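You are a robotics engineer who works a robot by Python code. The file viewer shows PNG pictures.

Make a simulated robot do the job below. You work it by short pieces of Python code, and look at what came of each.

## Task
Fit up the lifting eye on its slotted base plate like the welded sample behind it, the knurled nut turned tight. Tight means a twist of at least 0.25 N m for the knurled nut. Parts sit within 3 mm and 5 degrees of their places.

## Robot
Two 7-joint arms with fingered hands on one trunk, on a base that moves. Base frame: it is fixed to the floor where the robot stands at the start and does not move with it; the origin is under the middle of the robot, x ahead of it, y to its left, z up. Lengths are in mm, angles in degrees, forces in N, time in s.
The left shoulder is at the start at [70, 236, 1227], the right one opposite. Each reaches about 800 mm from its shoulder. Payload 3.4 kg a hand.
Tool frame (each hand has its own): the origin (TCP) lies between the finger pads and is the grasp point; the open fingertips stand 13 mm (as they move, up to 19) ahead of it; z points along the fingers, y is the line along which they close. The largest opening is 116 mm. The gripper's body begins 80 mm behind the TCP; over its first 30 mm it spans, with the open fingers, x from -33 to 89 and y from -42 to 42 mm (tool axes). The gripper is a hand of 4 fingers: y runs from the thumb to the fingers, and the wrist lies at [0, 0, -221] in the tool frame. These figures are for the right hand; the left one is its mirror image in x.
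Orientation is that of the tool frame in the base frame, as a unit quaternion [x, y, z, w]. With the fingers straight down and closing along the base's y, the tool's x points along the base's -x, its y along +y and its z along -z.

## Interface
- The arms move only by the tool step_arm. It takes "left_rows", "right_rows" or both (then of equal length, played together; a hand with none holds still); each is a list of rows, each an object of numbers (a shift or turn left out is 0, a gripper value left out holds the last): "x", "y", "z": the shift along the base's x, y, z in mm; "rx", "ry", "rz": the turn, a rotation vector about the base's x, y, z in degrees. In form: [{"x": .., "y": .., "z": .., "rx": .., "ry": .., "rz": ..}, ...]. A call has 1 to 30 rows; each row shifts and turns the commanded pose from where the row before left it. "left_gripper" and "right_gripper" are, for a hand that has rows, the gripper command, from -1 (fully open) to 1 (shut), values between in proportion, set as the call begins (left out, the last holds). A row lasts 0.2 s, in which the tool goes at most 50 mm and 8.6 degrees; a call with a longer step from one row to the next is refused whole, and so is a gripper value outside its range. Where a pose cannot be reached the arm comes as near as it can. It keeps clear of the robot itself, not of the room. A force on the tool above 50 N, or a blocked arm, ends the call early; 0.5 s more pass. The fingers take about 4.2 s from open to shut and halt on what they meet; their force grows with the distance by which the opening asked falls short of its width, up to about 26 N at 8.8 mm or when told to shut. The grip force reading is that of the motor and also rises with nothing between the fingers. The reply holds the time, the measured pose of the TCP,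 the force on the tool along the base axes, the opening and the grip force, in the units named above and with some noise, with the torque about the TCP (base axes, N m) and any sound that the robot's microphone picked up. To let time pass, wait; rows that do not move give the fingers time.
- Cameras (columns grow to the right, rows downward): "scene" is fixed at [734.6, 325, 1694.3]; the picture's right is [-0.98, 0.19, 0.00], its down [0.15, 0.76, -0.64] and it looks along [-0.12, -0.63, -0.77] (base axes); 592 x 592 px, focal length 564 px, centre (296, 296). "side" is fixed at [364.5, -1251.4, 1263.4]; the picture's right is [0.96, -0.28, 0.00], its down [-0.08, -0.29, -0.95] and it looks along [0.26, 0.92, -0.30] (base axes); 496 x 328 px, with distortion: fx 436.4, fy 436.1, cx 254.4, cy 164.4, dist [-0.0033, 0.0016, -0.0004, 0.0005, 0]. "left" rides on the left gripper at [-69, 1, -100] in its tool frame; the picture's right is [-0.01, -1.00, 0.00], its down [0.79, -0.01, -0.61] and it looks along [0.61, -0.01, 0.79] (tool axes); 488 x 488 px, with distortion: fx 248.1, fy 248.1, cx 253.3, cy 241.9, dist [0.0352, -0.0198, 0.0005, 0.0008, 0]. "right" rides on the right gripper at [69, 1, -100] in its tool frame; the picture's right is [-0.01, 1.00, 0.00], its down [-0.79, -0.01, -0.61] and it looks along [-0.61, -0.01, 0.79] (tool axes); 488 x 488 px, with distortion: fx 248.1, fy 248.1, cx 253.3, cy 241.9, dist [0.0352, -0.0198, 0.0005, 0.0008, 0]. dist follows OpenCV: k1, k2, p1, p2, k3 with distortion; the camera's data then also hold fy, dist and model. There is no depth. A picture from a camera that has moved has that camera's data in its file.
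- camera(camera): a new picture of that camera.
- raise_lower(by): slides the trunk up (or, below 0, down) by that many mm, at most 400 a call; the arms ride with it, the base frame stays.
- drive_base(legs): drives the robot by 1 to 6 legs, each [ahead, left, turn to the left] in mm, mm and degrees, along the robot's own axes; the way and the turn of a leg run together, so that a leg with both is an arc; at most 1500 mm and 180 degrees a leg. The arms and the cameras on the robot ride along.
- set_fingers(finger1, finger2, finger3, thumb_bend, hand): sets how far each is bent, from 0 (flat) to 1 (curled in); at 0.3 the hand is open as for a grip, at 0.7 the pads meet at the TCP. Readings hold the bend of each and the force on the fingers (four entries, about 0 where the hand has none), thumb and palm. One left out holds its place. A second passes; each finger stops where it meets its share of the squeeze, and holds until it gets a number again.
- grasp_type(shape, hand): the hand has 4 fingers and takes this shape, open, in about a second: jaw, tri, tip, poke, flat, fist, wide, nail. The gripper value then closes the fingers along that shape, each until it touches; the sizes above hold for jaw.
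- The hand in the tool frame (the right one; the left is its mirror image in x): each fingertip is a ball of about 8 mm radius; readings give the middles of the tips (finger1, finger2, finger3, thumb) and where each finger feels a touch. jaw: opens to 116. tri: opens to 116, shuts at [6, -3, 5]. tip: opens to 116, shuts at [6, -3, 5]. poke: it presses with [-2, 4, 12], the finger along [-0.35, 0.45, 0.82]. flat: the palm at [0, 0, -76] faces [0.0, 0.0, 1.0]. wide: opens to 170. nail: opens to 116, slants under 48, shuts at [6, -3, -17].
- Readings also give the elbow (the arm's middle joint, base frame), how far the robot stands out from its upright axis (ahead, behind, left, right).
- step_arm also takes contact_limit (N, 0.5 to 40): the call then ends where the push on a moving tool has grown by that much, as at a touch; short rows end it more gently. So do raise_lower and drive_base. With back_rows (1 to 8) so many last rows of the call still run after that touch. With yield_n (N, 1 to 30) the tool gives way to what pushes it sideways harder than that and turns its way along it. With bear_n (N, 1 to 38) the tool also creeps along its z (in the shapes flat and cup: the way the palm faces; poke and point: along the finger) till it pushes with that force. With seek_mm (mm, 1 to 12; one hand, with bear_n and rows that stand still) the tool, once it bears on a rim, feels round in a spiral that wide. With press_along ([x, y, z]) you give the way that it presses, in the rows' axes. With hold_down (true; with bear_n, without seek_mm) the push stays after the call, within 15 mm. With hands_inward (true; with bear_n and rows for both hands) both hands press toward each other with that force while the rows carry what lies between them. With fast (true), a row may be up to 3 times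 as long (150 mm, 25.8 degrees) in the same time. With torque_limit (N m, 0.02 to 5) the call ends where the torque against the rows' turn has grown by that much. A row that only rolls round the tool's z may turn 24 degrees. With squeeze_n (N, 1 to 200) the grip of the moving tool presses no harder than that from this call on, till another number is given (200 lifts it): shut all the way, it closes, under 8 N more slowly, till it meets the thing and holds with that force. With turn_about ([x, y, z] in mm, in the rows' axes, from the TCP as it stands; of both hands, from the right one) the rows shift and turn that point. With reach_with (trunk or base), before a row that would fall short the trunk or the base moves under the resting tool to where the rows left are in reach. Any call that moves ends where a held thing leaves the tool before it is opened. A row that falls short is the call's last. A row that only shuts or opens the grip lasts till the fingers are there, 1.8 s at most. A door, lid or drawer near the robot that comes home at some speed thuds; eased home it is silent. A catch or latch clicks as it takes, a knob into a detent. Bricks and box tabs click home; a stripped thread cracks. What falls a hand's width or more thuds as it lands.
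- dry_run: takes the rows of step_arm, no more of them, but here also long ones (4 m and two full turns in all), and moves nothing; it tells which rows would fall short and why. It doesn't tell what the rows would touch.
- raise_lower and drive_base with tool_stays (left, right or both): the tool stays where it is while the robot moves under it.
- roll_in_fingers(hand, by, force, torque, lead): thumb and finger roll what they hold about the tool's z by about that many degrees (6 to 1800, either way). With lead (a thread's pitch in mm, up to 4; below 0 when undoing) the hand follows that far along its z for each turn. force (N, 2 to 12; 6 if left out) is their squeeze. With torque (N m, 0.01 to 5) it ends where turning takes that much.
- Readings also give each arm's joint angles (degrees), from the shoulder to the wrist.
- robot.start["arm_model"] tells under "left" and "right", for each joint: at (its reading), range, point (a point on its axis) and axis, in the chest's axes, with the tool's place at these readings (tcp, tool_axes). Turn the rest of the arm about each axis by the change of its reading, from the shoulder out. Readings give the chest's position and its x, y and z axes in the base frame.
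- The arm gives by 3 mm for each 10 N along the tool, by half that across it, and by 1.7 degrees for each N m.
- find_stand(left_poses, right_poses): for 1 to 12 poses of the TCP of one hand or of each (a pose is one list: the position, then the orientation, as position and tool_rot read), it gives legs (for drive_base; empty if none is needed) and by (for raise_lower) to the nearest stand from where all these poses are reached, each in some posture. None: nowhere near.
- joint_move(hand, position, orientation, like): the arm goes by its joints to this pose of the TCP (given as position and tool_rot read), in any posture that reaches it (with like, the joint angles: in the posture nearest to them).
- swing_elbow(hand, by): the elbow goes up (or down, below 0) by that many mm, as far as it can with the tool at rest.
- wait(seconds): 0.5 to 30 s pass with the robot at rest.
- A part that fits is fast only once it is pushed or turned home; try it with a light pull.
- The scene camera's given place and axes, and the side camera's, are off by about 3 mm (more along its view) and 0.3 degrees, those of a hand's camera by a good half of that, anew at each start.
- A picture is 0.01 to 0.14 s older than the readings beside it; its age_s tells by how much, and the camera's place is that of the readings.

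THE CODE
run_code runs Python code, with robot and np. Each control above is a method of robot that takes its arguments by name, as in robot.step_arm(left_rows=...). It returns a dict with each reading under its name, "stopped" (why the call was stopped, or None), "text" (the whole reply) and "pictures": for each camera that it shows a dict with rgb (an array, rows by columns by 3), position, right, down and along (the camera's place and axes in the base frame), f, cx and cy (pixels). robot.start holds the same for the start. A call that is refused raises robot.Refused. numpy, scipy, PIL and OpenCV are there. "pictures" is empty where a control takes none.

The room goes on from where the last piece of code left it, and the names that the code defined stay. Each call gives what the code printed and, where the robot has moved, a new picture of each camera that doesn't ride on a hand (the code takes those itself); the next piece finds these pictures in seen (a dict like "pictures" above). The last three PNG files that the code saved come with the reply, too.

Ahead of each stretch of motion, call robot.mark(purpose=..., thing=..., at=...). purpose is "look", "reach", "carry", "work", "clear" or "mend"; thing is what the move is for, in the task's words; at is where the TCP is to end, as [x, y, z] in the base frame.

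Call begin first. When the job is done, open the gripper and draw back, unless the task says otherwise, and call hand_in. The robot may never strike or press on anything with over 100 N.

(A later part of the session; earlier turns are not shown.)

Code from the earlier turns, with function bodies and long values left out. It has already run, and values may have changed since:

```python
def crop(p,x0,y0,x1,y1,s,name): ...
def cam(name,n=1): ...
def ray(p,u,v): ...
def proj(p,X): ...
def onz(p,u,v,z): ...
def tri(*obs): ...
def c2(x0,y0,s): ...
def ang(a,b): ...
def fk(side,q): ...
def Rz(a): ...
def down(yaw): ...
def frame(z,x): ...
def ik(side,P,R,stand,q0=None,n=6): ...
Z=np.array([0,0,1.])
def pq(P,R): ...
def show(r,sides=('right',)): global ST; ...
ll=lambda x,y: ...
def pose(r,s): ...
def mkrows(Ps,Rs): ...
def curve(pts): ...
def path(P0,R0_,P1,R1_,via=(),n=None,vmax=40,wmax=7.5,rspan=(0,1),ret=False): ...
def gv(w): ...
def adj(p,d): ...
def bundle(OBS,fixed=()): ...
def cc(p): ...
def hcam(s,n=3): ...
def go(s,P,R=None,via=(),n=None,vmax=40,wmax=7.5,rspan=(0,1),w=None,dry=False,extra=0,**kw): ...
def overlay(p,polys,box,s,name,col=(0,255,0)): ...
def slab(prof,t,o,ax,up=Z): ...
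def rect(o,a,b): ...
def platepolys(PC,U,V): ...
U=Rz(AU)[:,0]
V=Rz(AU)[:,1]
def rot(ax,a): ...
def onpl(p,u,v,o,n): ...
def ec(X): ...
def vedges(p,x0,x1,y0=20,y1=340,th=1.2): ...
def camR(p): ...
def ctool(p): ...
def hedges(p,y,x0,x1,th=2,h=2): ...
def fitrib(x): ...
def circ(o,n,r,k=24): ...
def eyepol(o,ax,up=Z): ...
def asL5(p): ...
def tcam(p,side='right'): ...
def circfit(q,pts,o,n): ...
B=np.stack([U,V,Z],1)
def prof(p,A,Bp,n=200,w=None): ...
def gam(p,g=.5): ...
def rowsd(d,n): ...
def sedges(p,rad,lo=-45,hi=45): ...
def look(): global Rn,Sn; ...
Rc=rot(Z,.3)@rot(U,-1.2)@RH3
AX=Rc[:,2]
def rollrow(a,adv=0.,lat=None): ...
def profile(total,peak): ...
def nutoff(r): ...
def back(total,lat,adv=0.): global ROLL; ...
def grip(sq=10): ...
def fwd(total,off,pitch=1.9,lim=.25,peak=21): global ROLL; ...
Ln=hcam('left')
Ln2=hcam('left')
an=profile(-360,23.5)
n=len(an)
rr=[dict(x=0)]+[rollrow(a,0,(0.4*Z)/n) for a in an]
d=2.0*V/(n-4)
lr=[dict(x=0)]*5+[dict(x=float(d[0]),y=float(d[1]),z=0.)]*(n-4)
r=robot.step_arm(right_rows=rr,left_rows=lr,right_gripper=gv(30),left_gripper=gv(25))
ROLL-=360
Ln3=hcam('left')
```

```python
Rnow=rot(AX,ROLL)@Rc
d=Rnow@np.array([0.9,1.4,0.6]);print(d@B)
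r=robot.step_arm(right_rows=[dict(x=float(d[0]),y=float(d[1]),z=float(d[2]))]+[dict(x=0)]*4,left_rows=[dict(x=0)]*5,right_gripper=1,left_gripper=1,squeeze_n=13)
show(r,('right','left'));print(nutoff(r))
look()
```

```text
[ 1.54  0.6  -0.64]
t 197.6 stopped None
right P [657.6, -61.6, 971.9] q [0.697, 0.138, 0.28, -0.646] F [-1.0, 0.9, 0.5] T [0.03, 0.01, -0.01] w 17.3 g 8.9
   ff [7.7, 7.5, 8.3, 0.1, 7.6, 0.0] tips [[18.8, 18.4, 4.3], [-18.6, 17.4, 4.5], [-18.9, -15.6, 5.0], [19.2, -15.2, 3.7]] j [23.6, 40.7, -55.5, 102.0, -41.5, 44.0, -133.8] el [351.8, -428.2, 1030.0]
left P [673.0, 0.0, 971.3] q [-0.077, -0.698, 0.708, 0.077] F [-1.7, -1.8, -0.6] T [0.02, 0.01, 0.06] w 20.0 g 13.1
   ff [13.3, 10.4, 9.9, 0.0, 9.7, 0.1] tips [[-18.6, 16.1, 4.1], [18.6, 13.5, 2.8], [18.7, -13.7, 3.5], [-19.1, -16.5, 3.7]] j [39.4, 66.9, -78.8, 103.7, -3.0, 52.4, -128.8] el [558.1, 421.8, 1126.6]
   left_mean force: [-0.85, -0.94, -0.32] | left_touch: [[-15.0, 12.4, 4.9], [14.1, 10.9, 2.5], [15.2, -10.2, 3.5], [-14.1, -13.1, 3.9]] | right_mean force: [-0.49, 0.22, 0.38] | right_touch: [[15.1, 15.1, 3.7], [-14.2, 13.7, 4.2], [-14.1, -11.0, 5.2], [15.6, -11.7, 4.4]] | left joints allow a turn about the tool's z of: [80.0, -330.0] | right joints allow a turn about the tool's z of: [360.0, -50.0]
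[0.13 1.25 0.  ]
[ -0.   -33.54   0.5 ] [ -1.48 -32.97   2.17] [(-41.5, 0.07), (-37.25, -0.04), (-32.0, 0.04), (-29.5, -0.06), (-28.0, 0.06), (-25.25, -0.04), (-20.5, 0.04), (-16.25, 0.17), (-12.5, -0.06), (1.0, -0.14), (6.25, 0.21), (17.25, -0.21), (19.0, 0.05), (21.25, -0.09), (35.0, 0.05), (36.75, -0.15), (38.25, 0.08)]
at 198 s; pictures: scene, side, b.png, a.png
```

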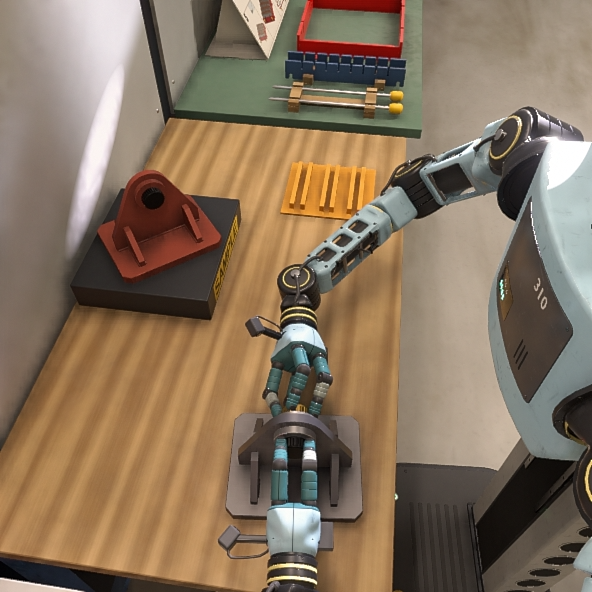

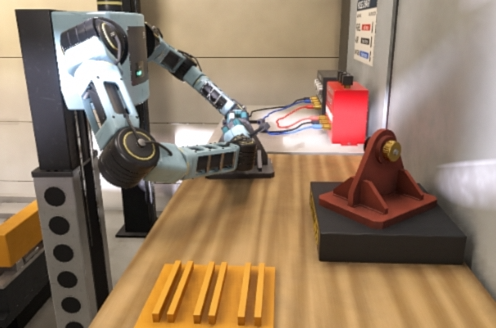

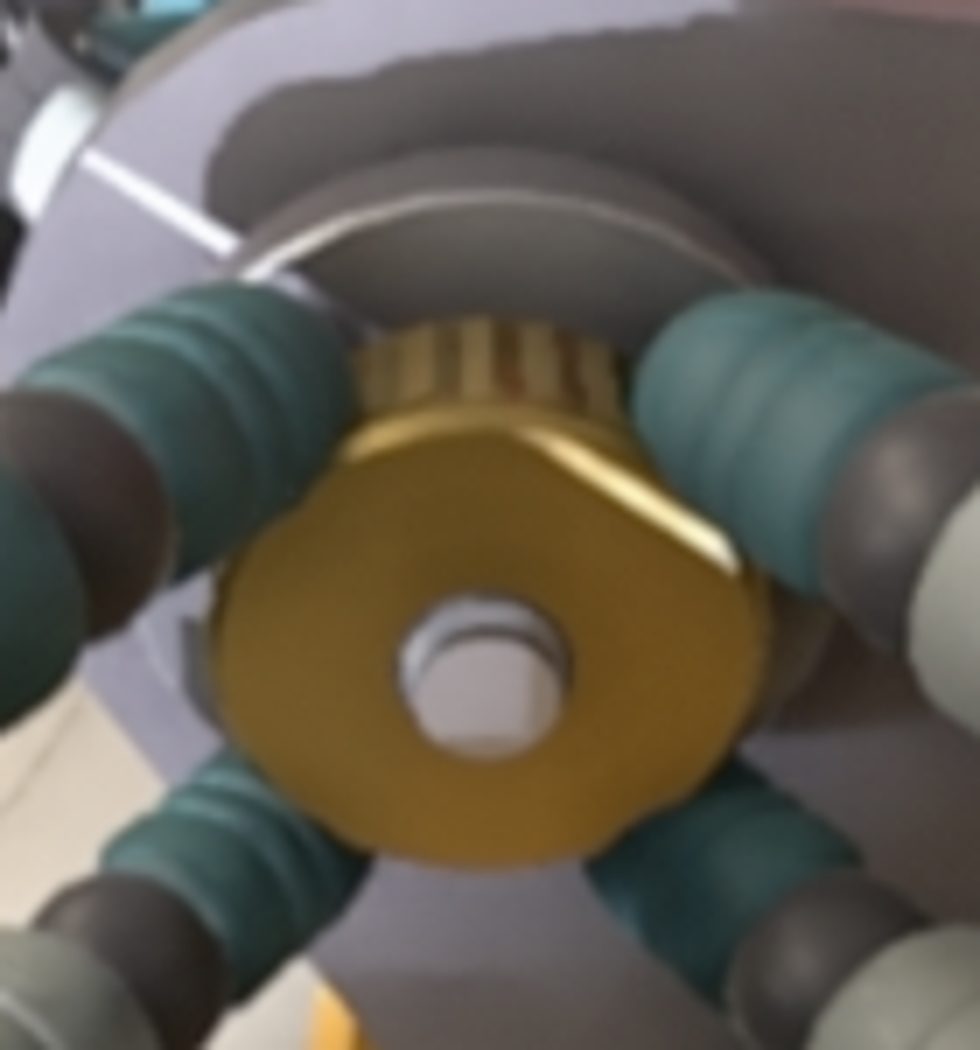

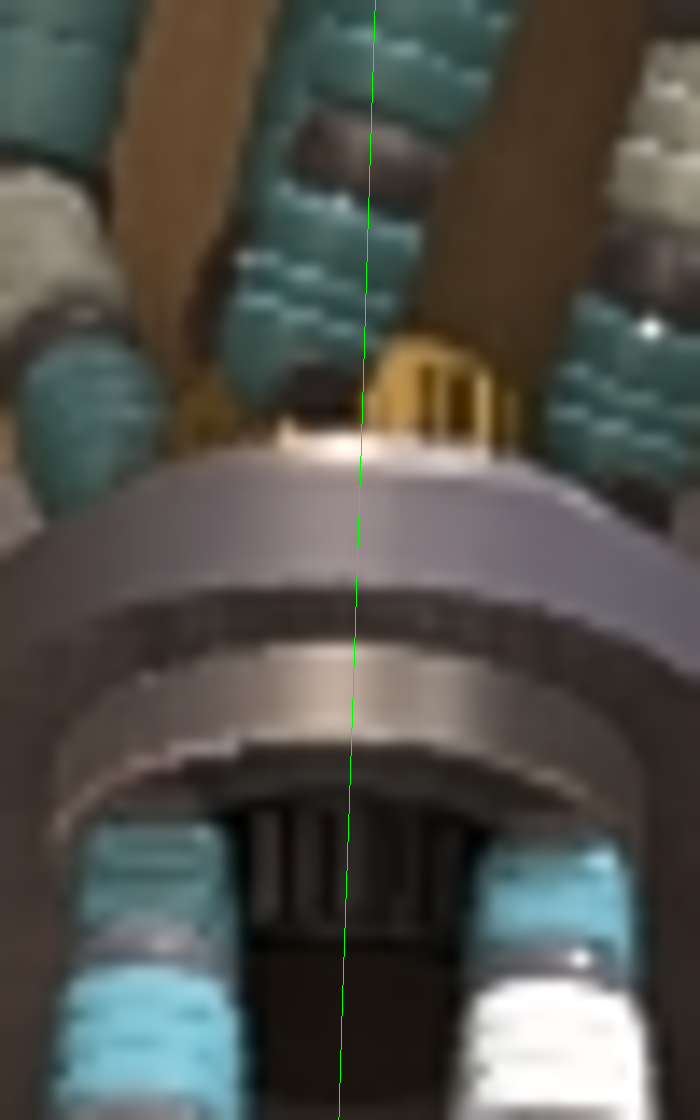

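```python
robot.mark(purpose="work",thing="knurled nut",at=[658.5,-61,970])
r=fwd(165,np.array([0.2,0.9,0]),pitch=1.0,lim=.2,peak=6)
look()
Ln4=hcam('left');crop(gam(Ln4,.6),180,130,330,290,6,'c.png')
```

```text
t 202.2 stopped stopped in row 20 (right hand): the torque grew by the amount asked; the commanded pose is now the measured one
right P [661.5, -60.7, 970.6] q [-0.521, 0.48, 0.354, 0.61] F [-1.1, -0.1, 2.0] T [0.08, 0.01, 0.04] w 18.3 g 13.0
   ff [13.4, 13.9, 15.6, 0.0, 13.3, 0.0] tips [[19.0, 17.6, 3.9], [-18.6, 17.4, 4.5], [-19.2, -14.2, 4.4], [19.2, -15.2, 3.7]] j [40.8, 45.9, -77.1, 101.5, -17.3, 37.9, -43.1] el [383.5, -453.7, 1076.3]
left P [672.9, -0.9, 969.4] q [-0.076, -0.698, 0.708, 0.077] F [0.0, -1.4, 0.6] T [0.03, 0.11, -0.02] w 20.4 g 13.1
   ff [13.6, 10.9, 10.1, 0.0, 13.1, 0.0] tips [[-18.3, 17.1, 3.4], [18.6, 13.5, 2.8], [18.7, -13.7, 3.5], [-18.8, -15.7, 3.1]] j [39.4, 66.8, -78.9, 103.7, -3.0, 52.4, -128.7] el [558.1, 421.8, 1126.6]
   left_touch: [[-15.3, 13.9, 3.6], [14.8, 10.7, 1.8], [15.2, -9.4, 3.9], [-14.8, -12.0, 2.7]] | right_touch: [[15.3, 15.5, 3.2], [-15.5, 13.0, 4.3], [-15.6, -9.9, 3.8], [14.6, -12.2, 4.5]] | right joints allow a turn about the tool's z of: [270.0, -160.0] | stopped in row 20 (right hand): the torque grew by the amount asked; the commanded pose is now the measured one
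ROLL 72.78249994489246 F [-1.05 -0.34  2.  ] T [0.08 0.03 0.04] left F [ 0.31 -1.37  0.6 ] T [ 0.    0.11 -0.02]
[  2.77 -32.53   1.64] [  2.13 -31.24   0.87] [(-26.75, 0.13), (-24.5, -0.05), (-16.0, 0.12), (-12.25, -0.07), (1.0, -0.14), (6.25, 0.21), (17.25, -0.21), (19.0, 0.05), (21.25, -0.1), (27.0, -0.04), (33.5, 0.04), (35.75, -0.09)]
at 202 s; pictures: scene, side, b.png, a.png, c.png
```

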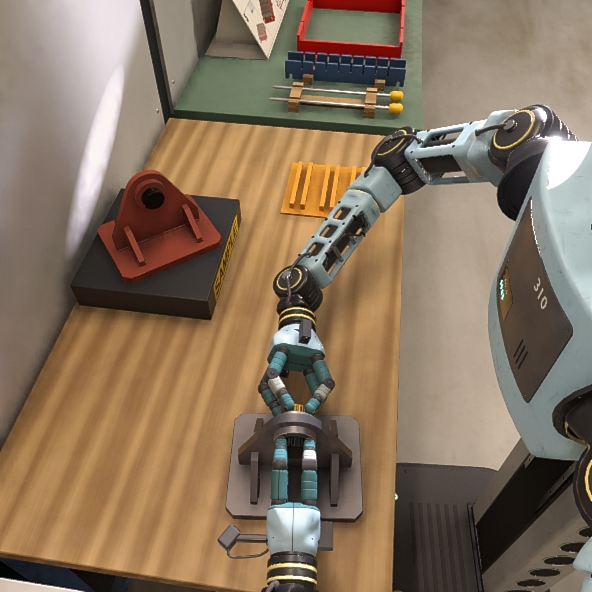

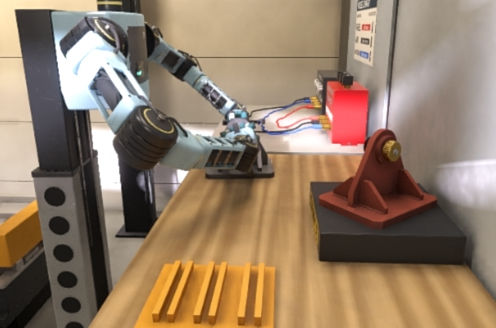

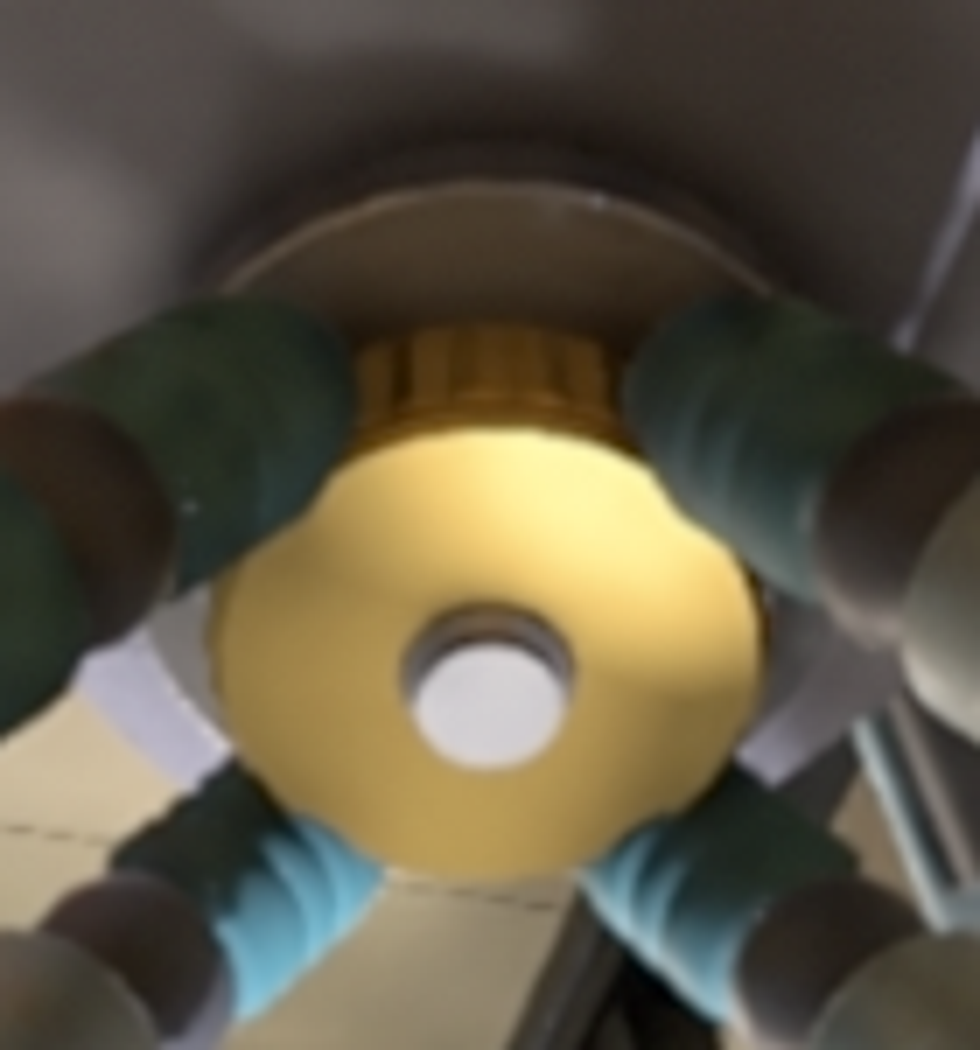

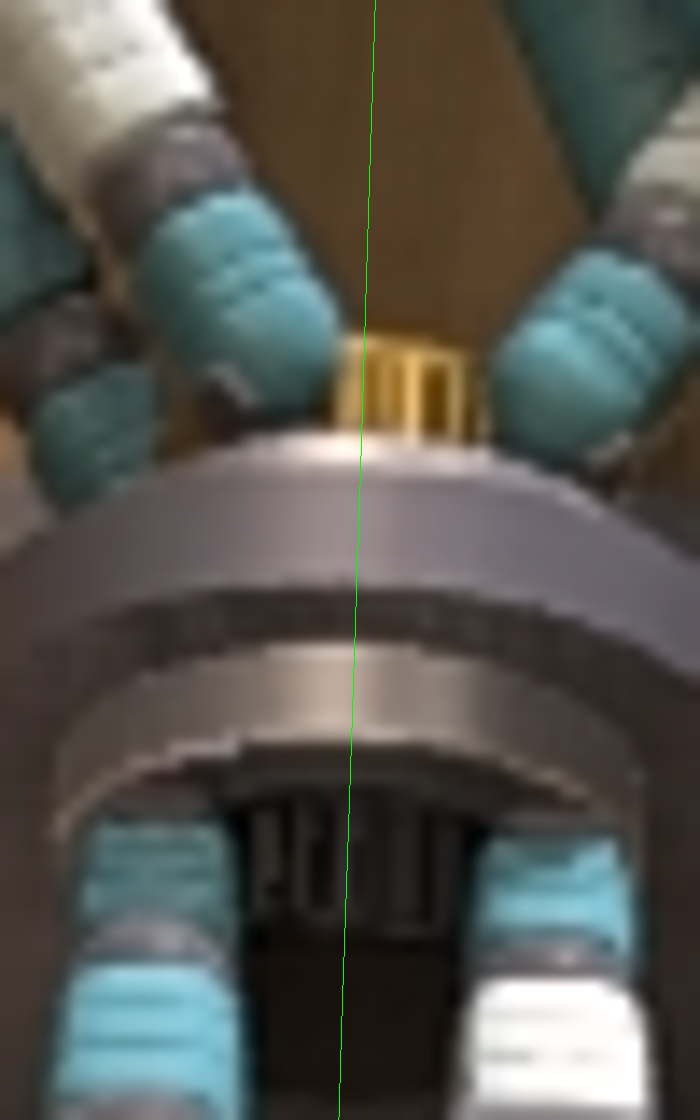

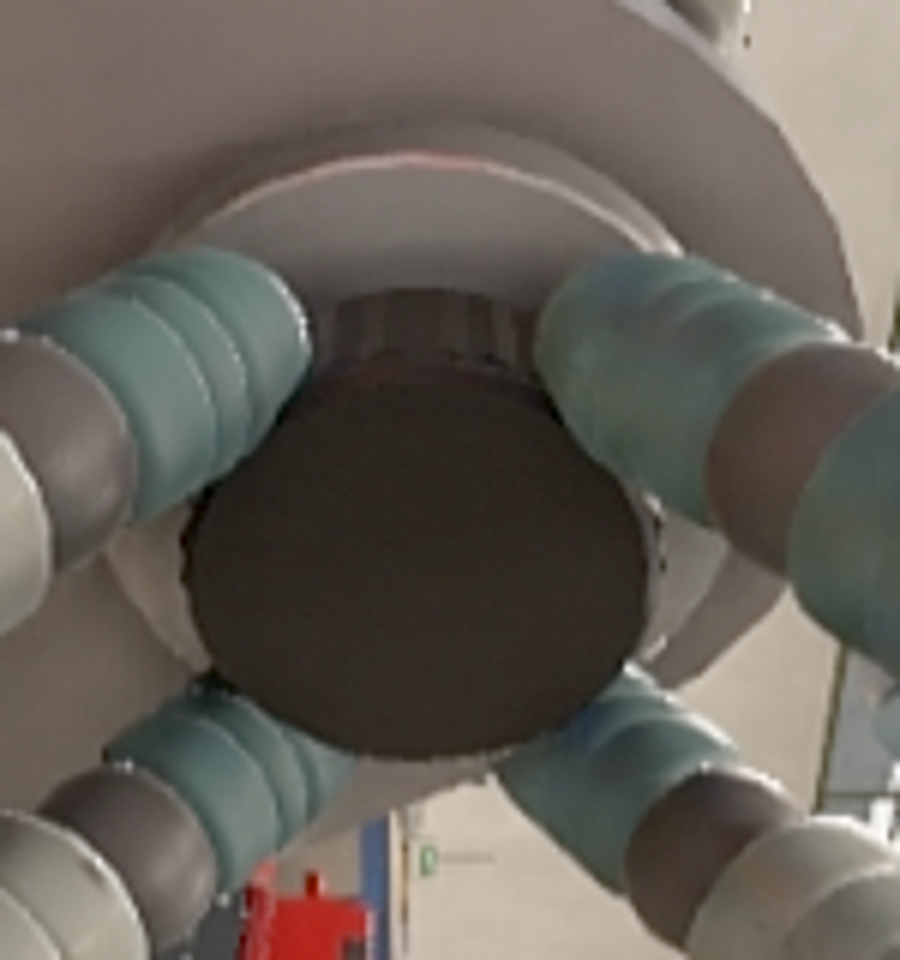

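```python
r=fwd(8,np.array([0.2,0.9,0]),pitch=0.,lim=.55,peak=1.2)
look()
Ln5=hcam('left');crop(gam(Ln5,.6),180,130,330,290,6,'c.png')
```

```text
t 205.2 stopped None
right P [661.7, -60.7, 970.7] q [-0.493, 0.511, 0.39, 0.586] F [0.1, 1.4, -0.6] T [-0.07, -0.29, 0.05] w 18.4 g 13.1
   ff [17.2, 11.8, 15.5, 0.0, 12.8, 0.1] tips [[19.0, 17.6, 3.9], [-18.6, 17.4, 4.5], [-18.4, -12.7, 4.2], [19.2, -15.2, 3.7]] j [42.2, 46.1, -78.7, 101.7, -15.9, 37.6, -37.2] el [386.9, -453.4, 1075.0]
left P [672.9, -0.8, 969.2] q [-0.076, -0.698, 0.708, 0.077] F [-0.2, -1.6, 0.9] T [-0.01, 0.07, -0.03] w 20.2 g 13.1
   ff [13.1, 11.6, 9.9, 0.0, 13.5, 0.1] tips [[-18.7, 15.4, 4.1], [18.6, 13.5, 2.8], [18.7, -13.7, 3.5], [-18.8, -15.7, 3.1]] j [39.4, 66.9, -78.9, 103.8, -3.0, 52.4, -128.7] el [558.1, 421.8, 1126.6]
   left_touch: [[-15.9, 12.7, 3.6], [14.1, 12.0, 2.7], [15.3, -10.1, 4.0], [-14.4, -12.7, 3.6]] | right_touch: [[15.5, 15.7, 3.9], [-15.2, 12.7, 4.2], [-14.9, -9.8, 4.5], [15.0, -12.7, 3.7]] | right joints allow a turn about the tool's z of: [260.0, -160.0]
ROLL 80.78249994489246 F [-0.21  1.39 -0.6 ] T [-0.   -0.3   0.05] left F [ 0.16 -1.6   0.9 ] T [-0.03  0.07 -0.03]
[  3.99 -32.01   0.21] [  2.32 -31.19   0.97] [(-28.5, -0.04), (-27.0, 0.2), (-24.5, -0.06), (-15.75, 0.1), (-11.75, -0.05), (1.0, -0.16), (6.25, 0.2), (17.25, -0.21), (19.0, 0.05), (21.25, -0.09), (36.5, -0.1), (38.25, 0.05)]
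at 205 s; pictures: scene, side, b.png, a.png, c.png
```

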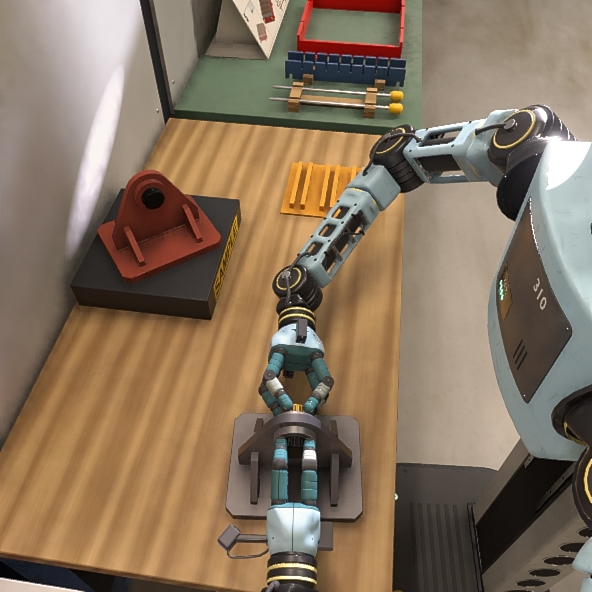

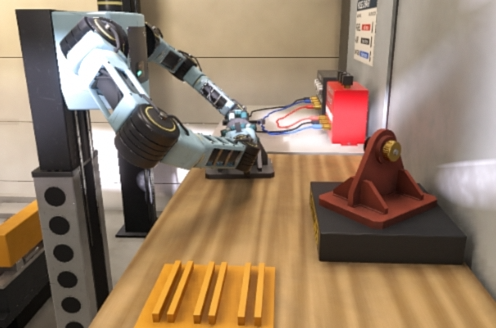

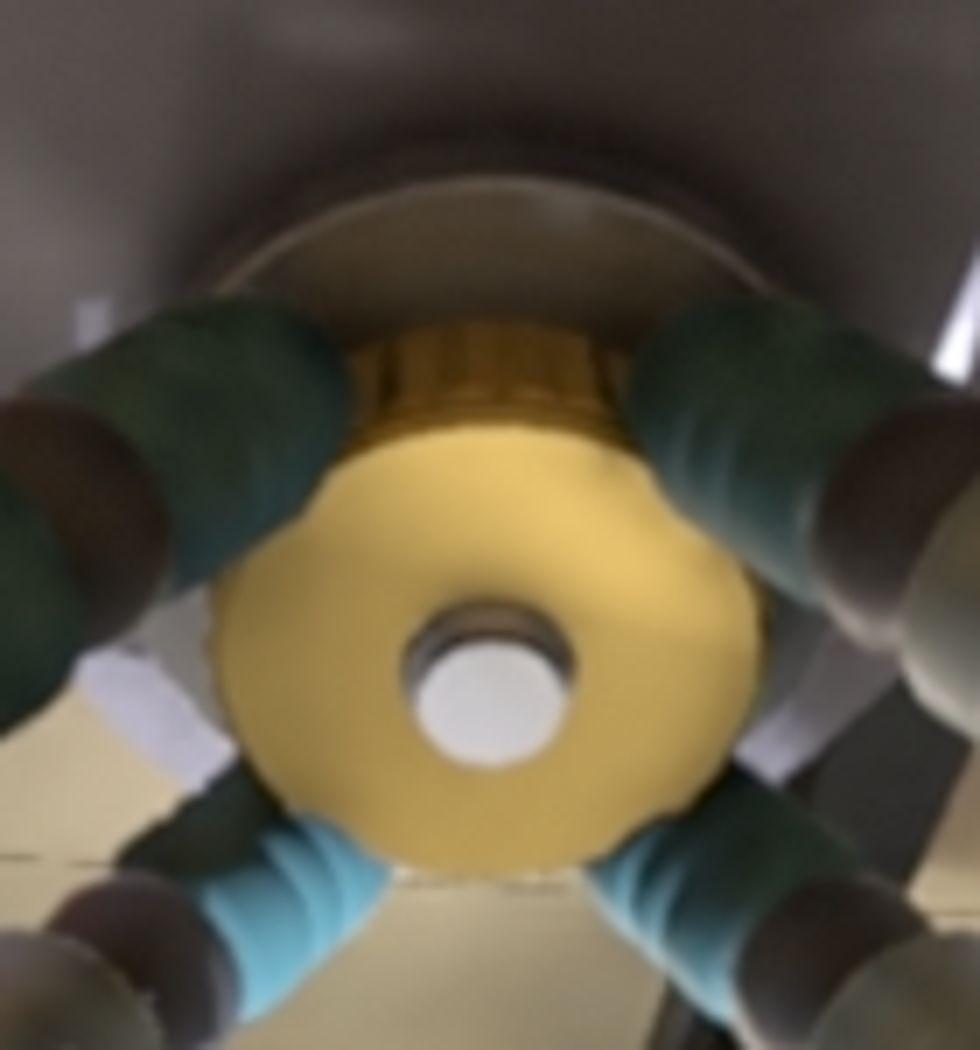

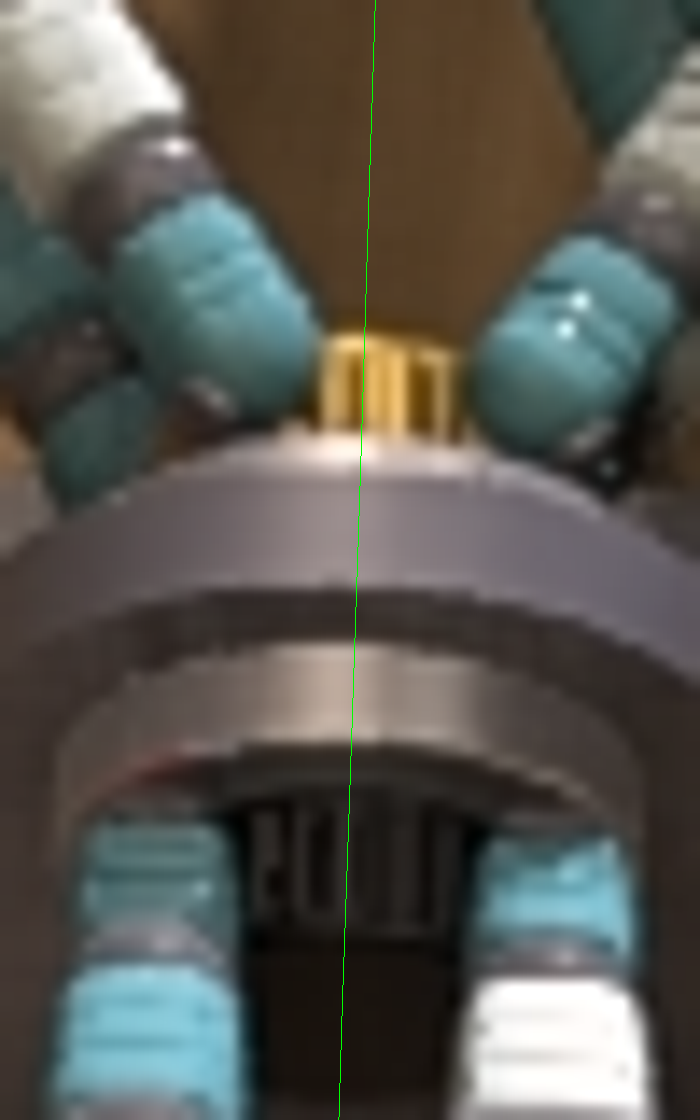

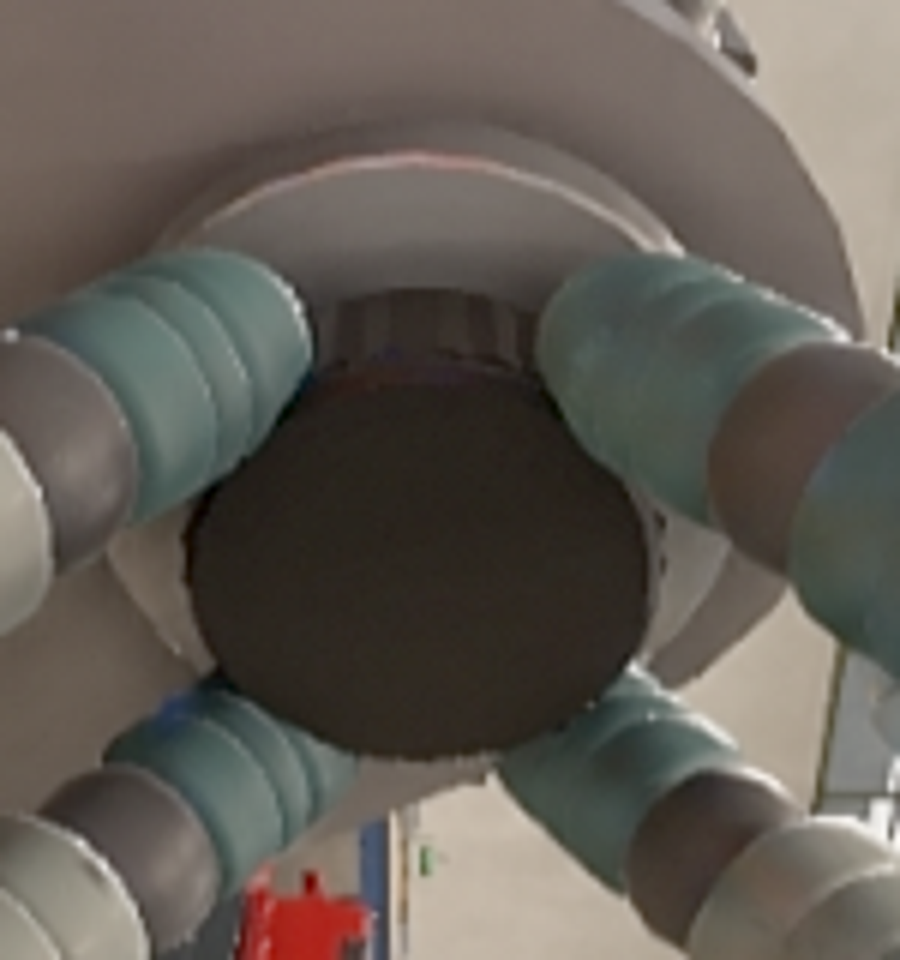

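```python
n=6
r=robot.step_arm(right_rows=[rollrow(5/n)]*n+[dict(x=0)]*2,left_rows=[rollrow(-3/n)]*n+[dict(x=0)]*2,torque_limit=.55)
show(r,('right','left'));ROLL+=5
print('F',np.array(r['right_wrist_force'])@B,'T',np.array(r['right_ft_torque'])@B,'left F',np.array(r['left_wrist_force'])@B,'T',np.array(r['left_ft_torque'])@B)
look()
Ln5=hcam('left');crop(gam(Ln5,.6),180,130,330,290,6,'c.png')
```

```text
t 207.5 stopped None
right P [661.5, -60.7, 970.4] q [-0.469, 0.533, 0.413, 0.57] F [3.2, 0.0, -0.1] T [-0.03, -0.34, 0.02] w 18.5 g 12.8
   ff [17.5, 11.4, 19.1, 0.0, 12.4, 0.0] tips [[19.0, 17.6, 3.9], [-18.6, 17.4, 4.5], [-18.4, -12.7, 4.2], [19.2, -15.7, 4.1]] j [42.7, 46.4, -79.6, 102.0, -14.7, 37.1, -33.2] el [383.8, -456.8, 1078.3]
left P [672.9, -0.8, 969.4] q [-0.093, -0.696, 0.709, 0.064] F [-1.5, 0.1, -0.7] T [0.09, 0.23, -0.05] w 19.8 g 12.9
   ff [13.7, 14.8, 9.8, 0.0, 13.8, 0.0] tips [[-18.7, 17.2, 4.0], [18.6, 13.5, 2.8], [18.7, -13.7, 3.5], [-18.8, -15.7, 3.1]] j [39.0, 66.9, -78.3, 103.8, -3.5, 52.5, -130.7] el [558.1, 421.8, 1126.6]
   left_mean force: [-1.5, -0.13, -0.74] | left_touch: [[-15.1, 12.8, 4.1], [14.1, 10.5, 2.7], [15.1, -9.8, 3.9], [-15.1, -11.6, 2.8]] | right_mean force: [1.99, 0.61, -0.07] | right_touch: [[15.3, 14.1, 3.3], [-15.1, 12.3, 4.1], [-15.3, -10.4, 3.3], [14.6, -12.1, 3.6]] | left joints allow a turn about the tool's z of: [80.0, -330.0] | right joints allow a turn about the tool's z of: [250.0, -170.0]
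F [ 3.12  0.71 -0.1 ] T [ 0.05 -0.34  0.02] left F [-1.49 -0.23 -0.7 ] T [ 0.04  0.24 -0.05]
[  1.93 -31.69  -0.08] [  2.13 -31.24   0.67] [(-28.5, -0.04), (-27.0, 0.2), (-24.5, -0.07), (-15.75, 0.09), (-12.25, -0.07), (1.0, -0.13), (6.25, 0.2), (17.25, -0.23), (19.25, 0.05), (21.25, -0.07), (33.5, 0.05), (35.5, -0.1)]
at 207 s; pictures: scene, side, b.png, a.png, c.png
```

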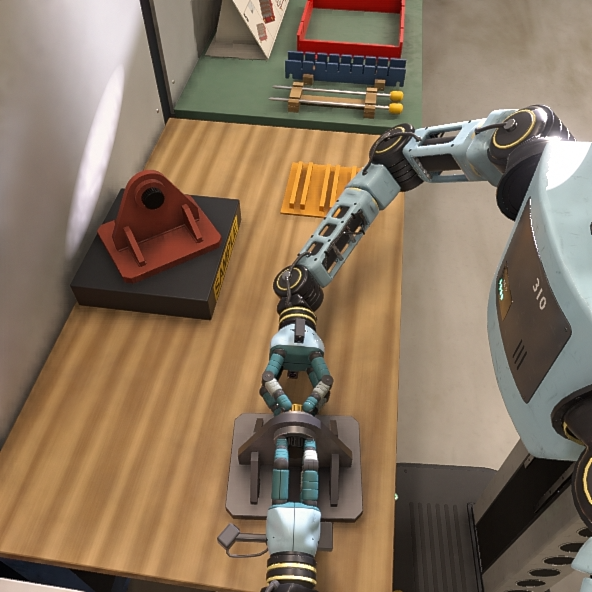

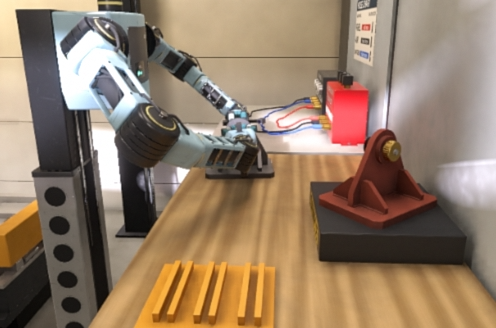

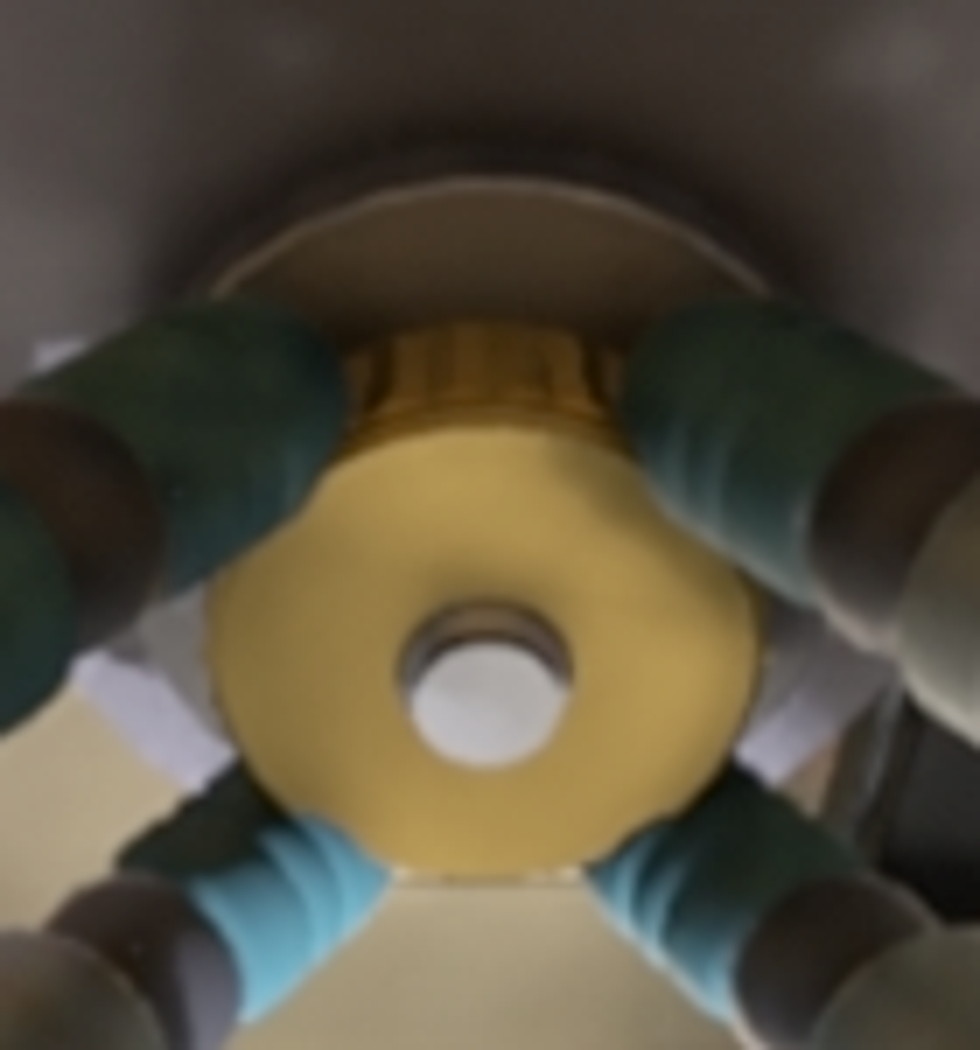

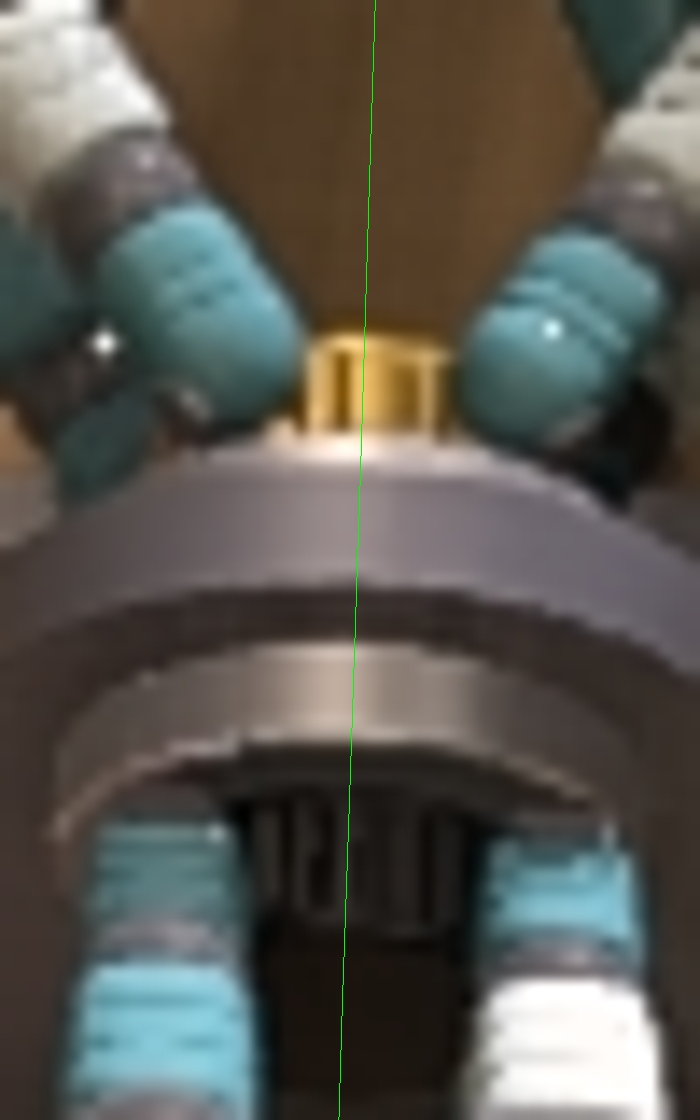

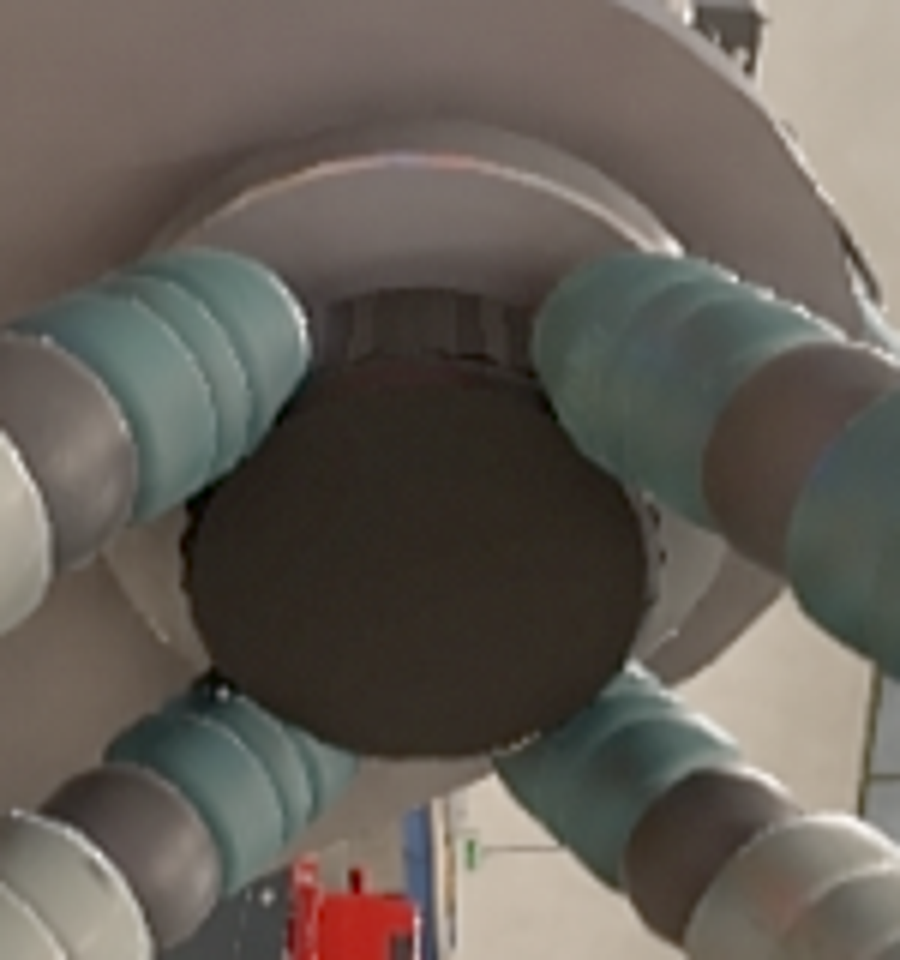

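```python
n=9
Rnow=rot(AX,ROLL)@Rc
offw=Rnow@np.array([0.2,0.9,0])
lat=(offw-rot(AX,13)@offw)+0.25*U
r=robot.step_arm(right_rows=[rollrow(13/n,0,lat/n)]*n+[dict(x=0)]*2,left_rows=[rollrow(-8/n)]*n+[dict(x=0)]*2,torque_limit=.3)
show(r,('right','left'));ROLL+=13
print('F',np.array(r['right_wrist_force'])@B,'T',np.array(r['right_ft_torque'])@B,'left F',np.array(r['left_wrist_force'])@B,'T',np.array(r['left_ft_torque'])@B)
look()
Ln5=hcam('left');crop(gam(Ln5,.6),180,130,330,290,6,'c.png')
```

```text
t 212.9 stopped None
right P [661.5, -60.2, 970.3] q [-0.409, 0.58, 0.474, 0.521] F [-0.8, 1.4, 0.0] T [-0.11, -0.59, 0.01] w 19.3 g 13.0
   ff [24.8, 12.1, 22.9, 0.1, 11.7, 0.0] tips [[19.1, 16.9, 4.8], [-18.6, 17.4, 4.5], [-18.4, -12.7, 4.2], [19.2, -15.7, 4.1]] j [44.8, 46.5, -82.2, 101.9, -11.8, 36.7, -22.9] el [392.8, -457.0, 1081.5]
left P [671.0, -0.8, 969.3] q [-0.139, -0.69, 0.71, 0.015] F [-0.3, -1.4, -0.2] T [0.08, 0.44, 0.04] w 20.1 g 13.0
   ff [13.7, 19.5, 11.2, 0.0, 23.9, 0.0] tips [[-19.0, 16.8, 3.2], [18.2, 11.5, 3.2], [18.8, -13.9, 2.6], [-19.9, -15.0, 2.8]] j [37.5, 66.7, -76.5, 103.8, -4.5, 52.4, -137.8] el [554.5, 418.9, 1127.9]
   left_mean force: [-0.94, -0.67, 0.04] | left_touch: [[-14.4, 12.5, 2.7], [14.9, 8.3, 3.6], [13.9, -9.9, 2.7], [-16.2, -12.3, 2.6]] | right_mean force: [-0.64, 0.13, 0.15] | right_touch: [[13.8, 13.9, 4.0], [-15.0, 12.9, 4.1], [-15.3, -9.8, 3.8], [16.2, -12.2, 3.7]] | left joints allow a turn about the tool's z of: [70.0, -340.0] | right joints allow a turn about the tool's z of: [240.0, -180.0]
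F [-1.09  1.19  0.  ] T [ 0.02 -0.6   0.01] left F [ 0.02 -1.43 -0.2 ] T [-0.02  0.45  0.04]
[  1.68 -31.97   1.1 ] [  2.02 -30.75   0.57] [(-28.5, -0.04), (-27.0, 0.19), (-24.5, -0.04), (-15.75, 0.07), (-11.25, -0.06), (1.25, -0.17), (6.25, 0.2), (17.25, -0.22), (19.25, 0.04), (21.25, -0.08), (29.75, -0.04), (36.75, -0.16), (38.25, 0.09)]
at 213 s; pictures: scene, side, b.png, a.png, c.png
```

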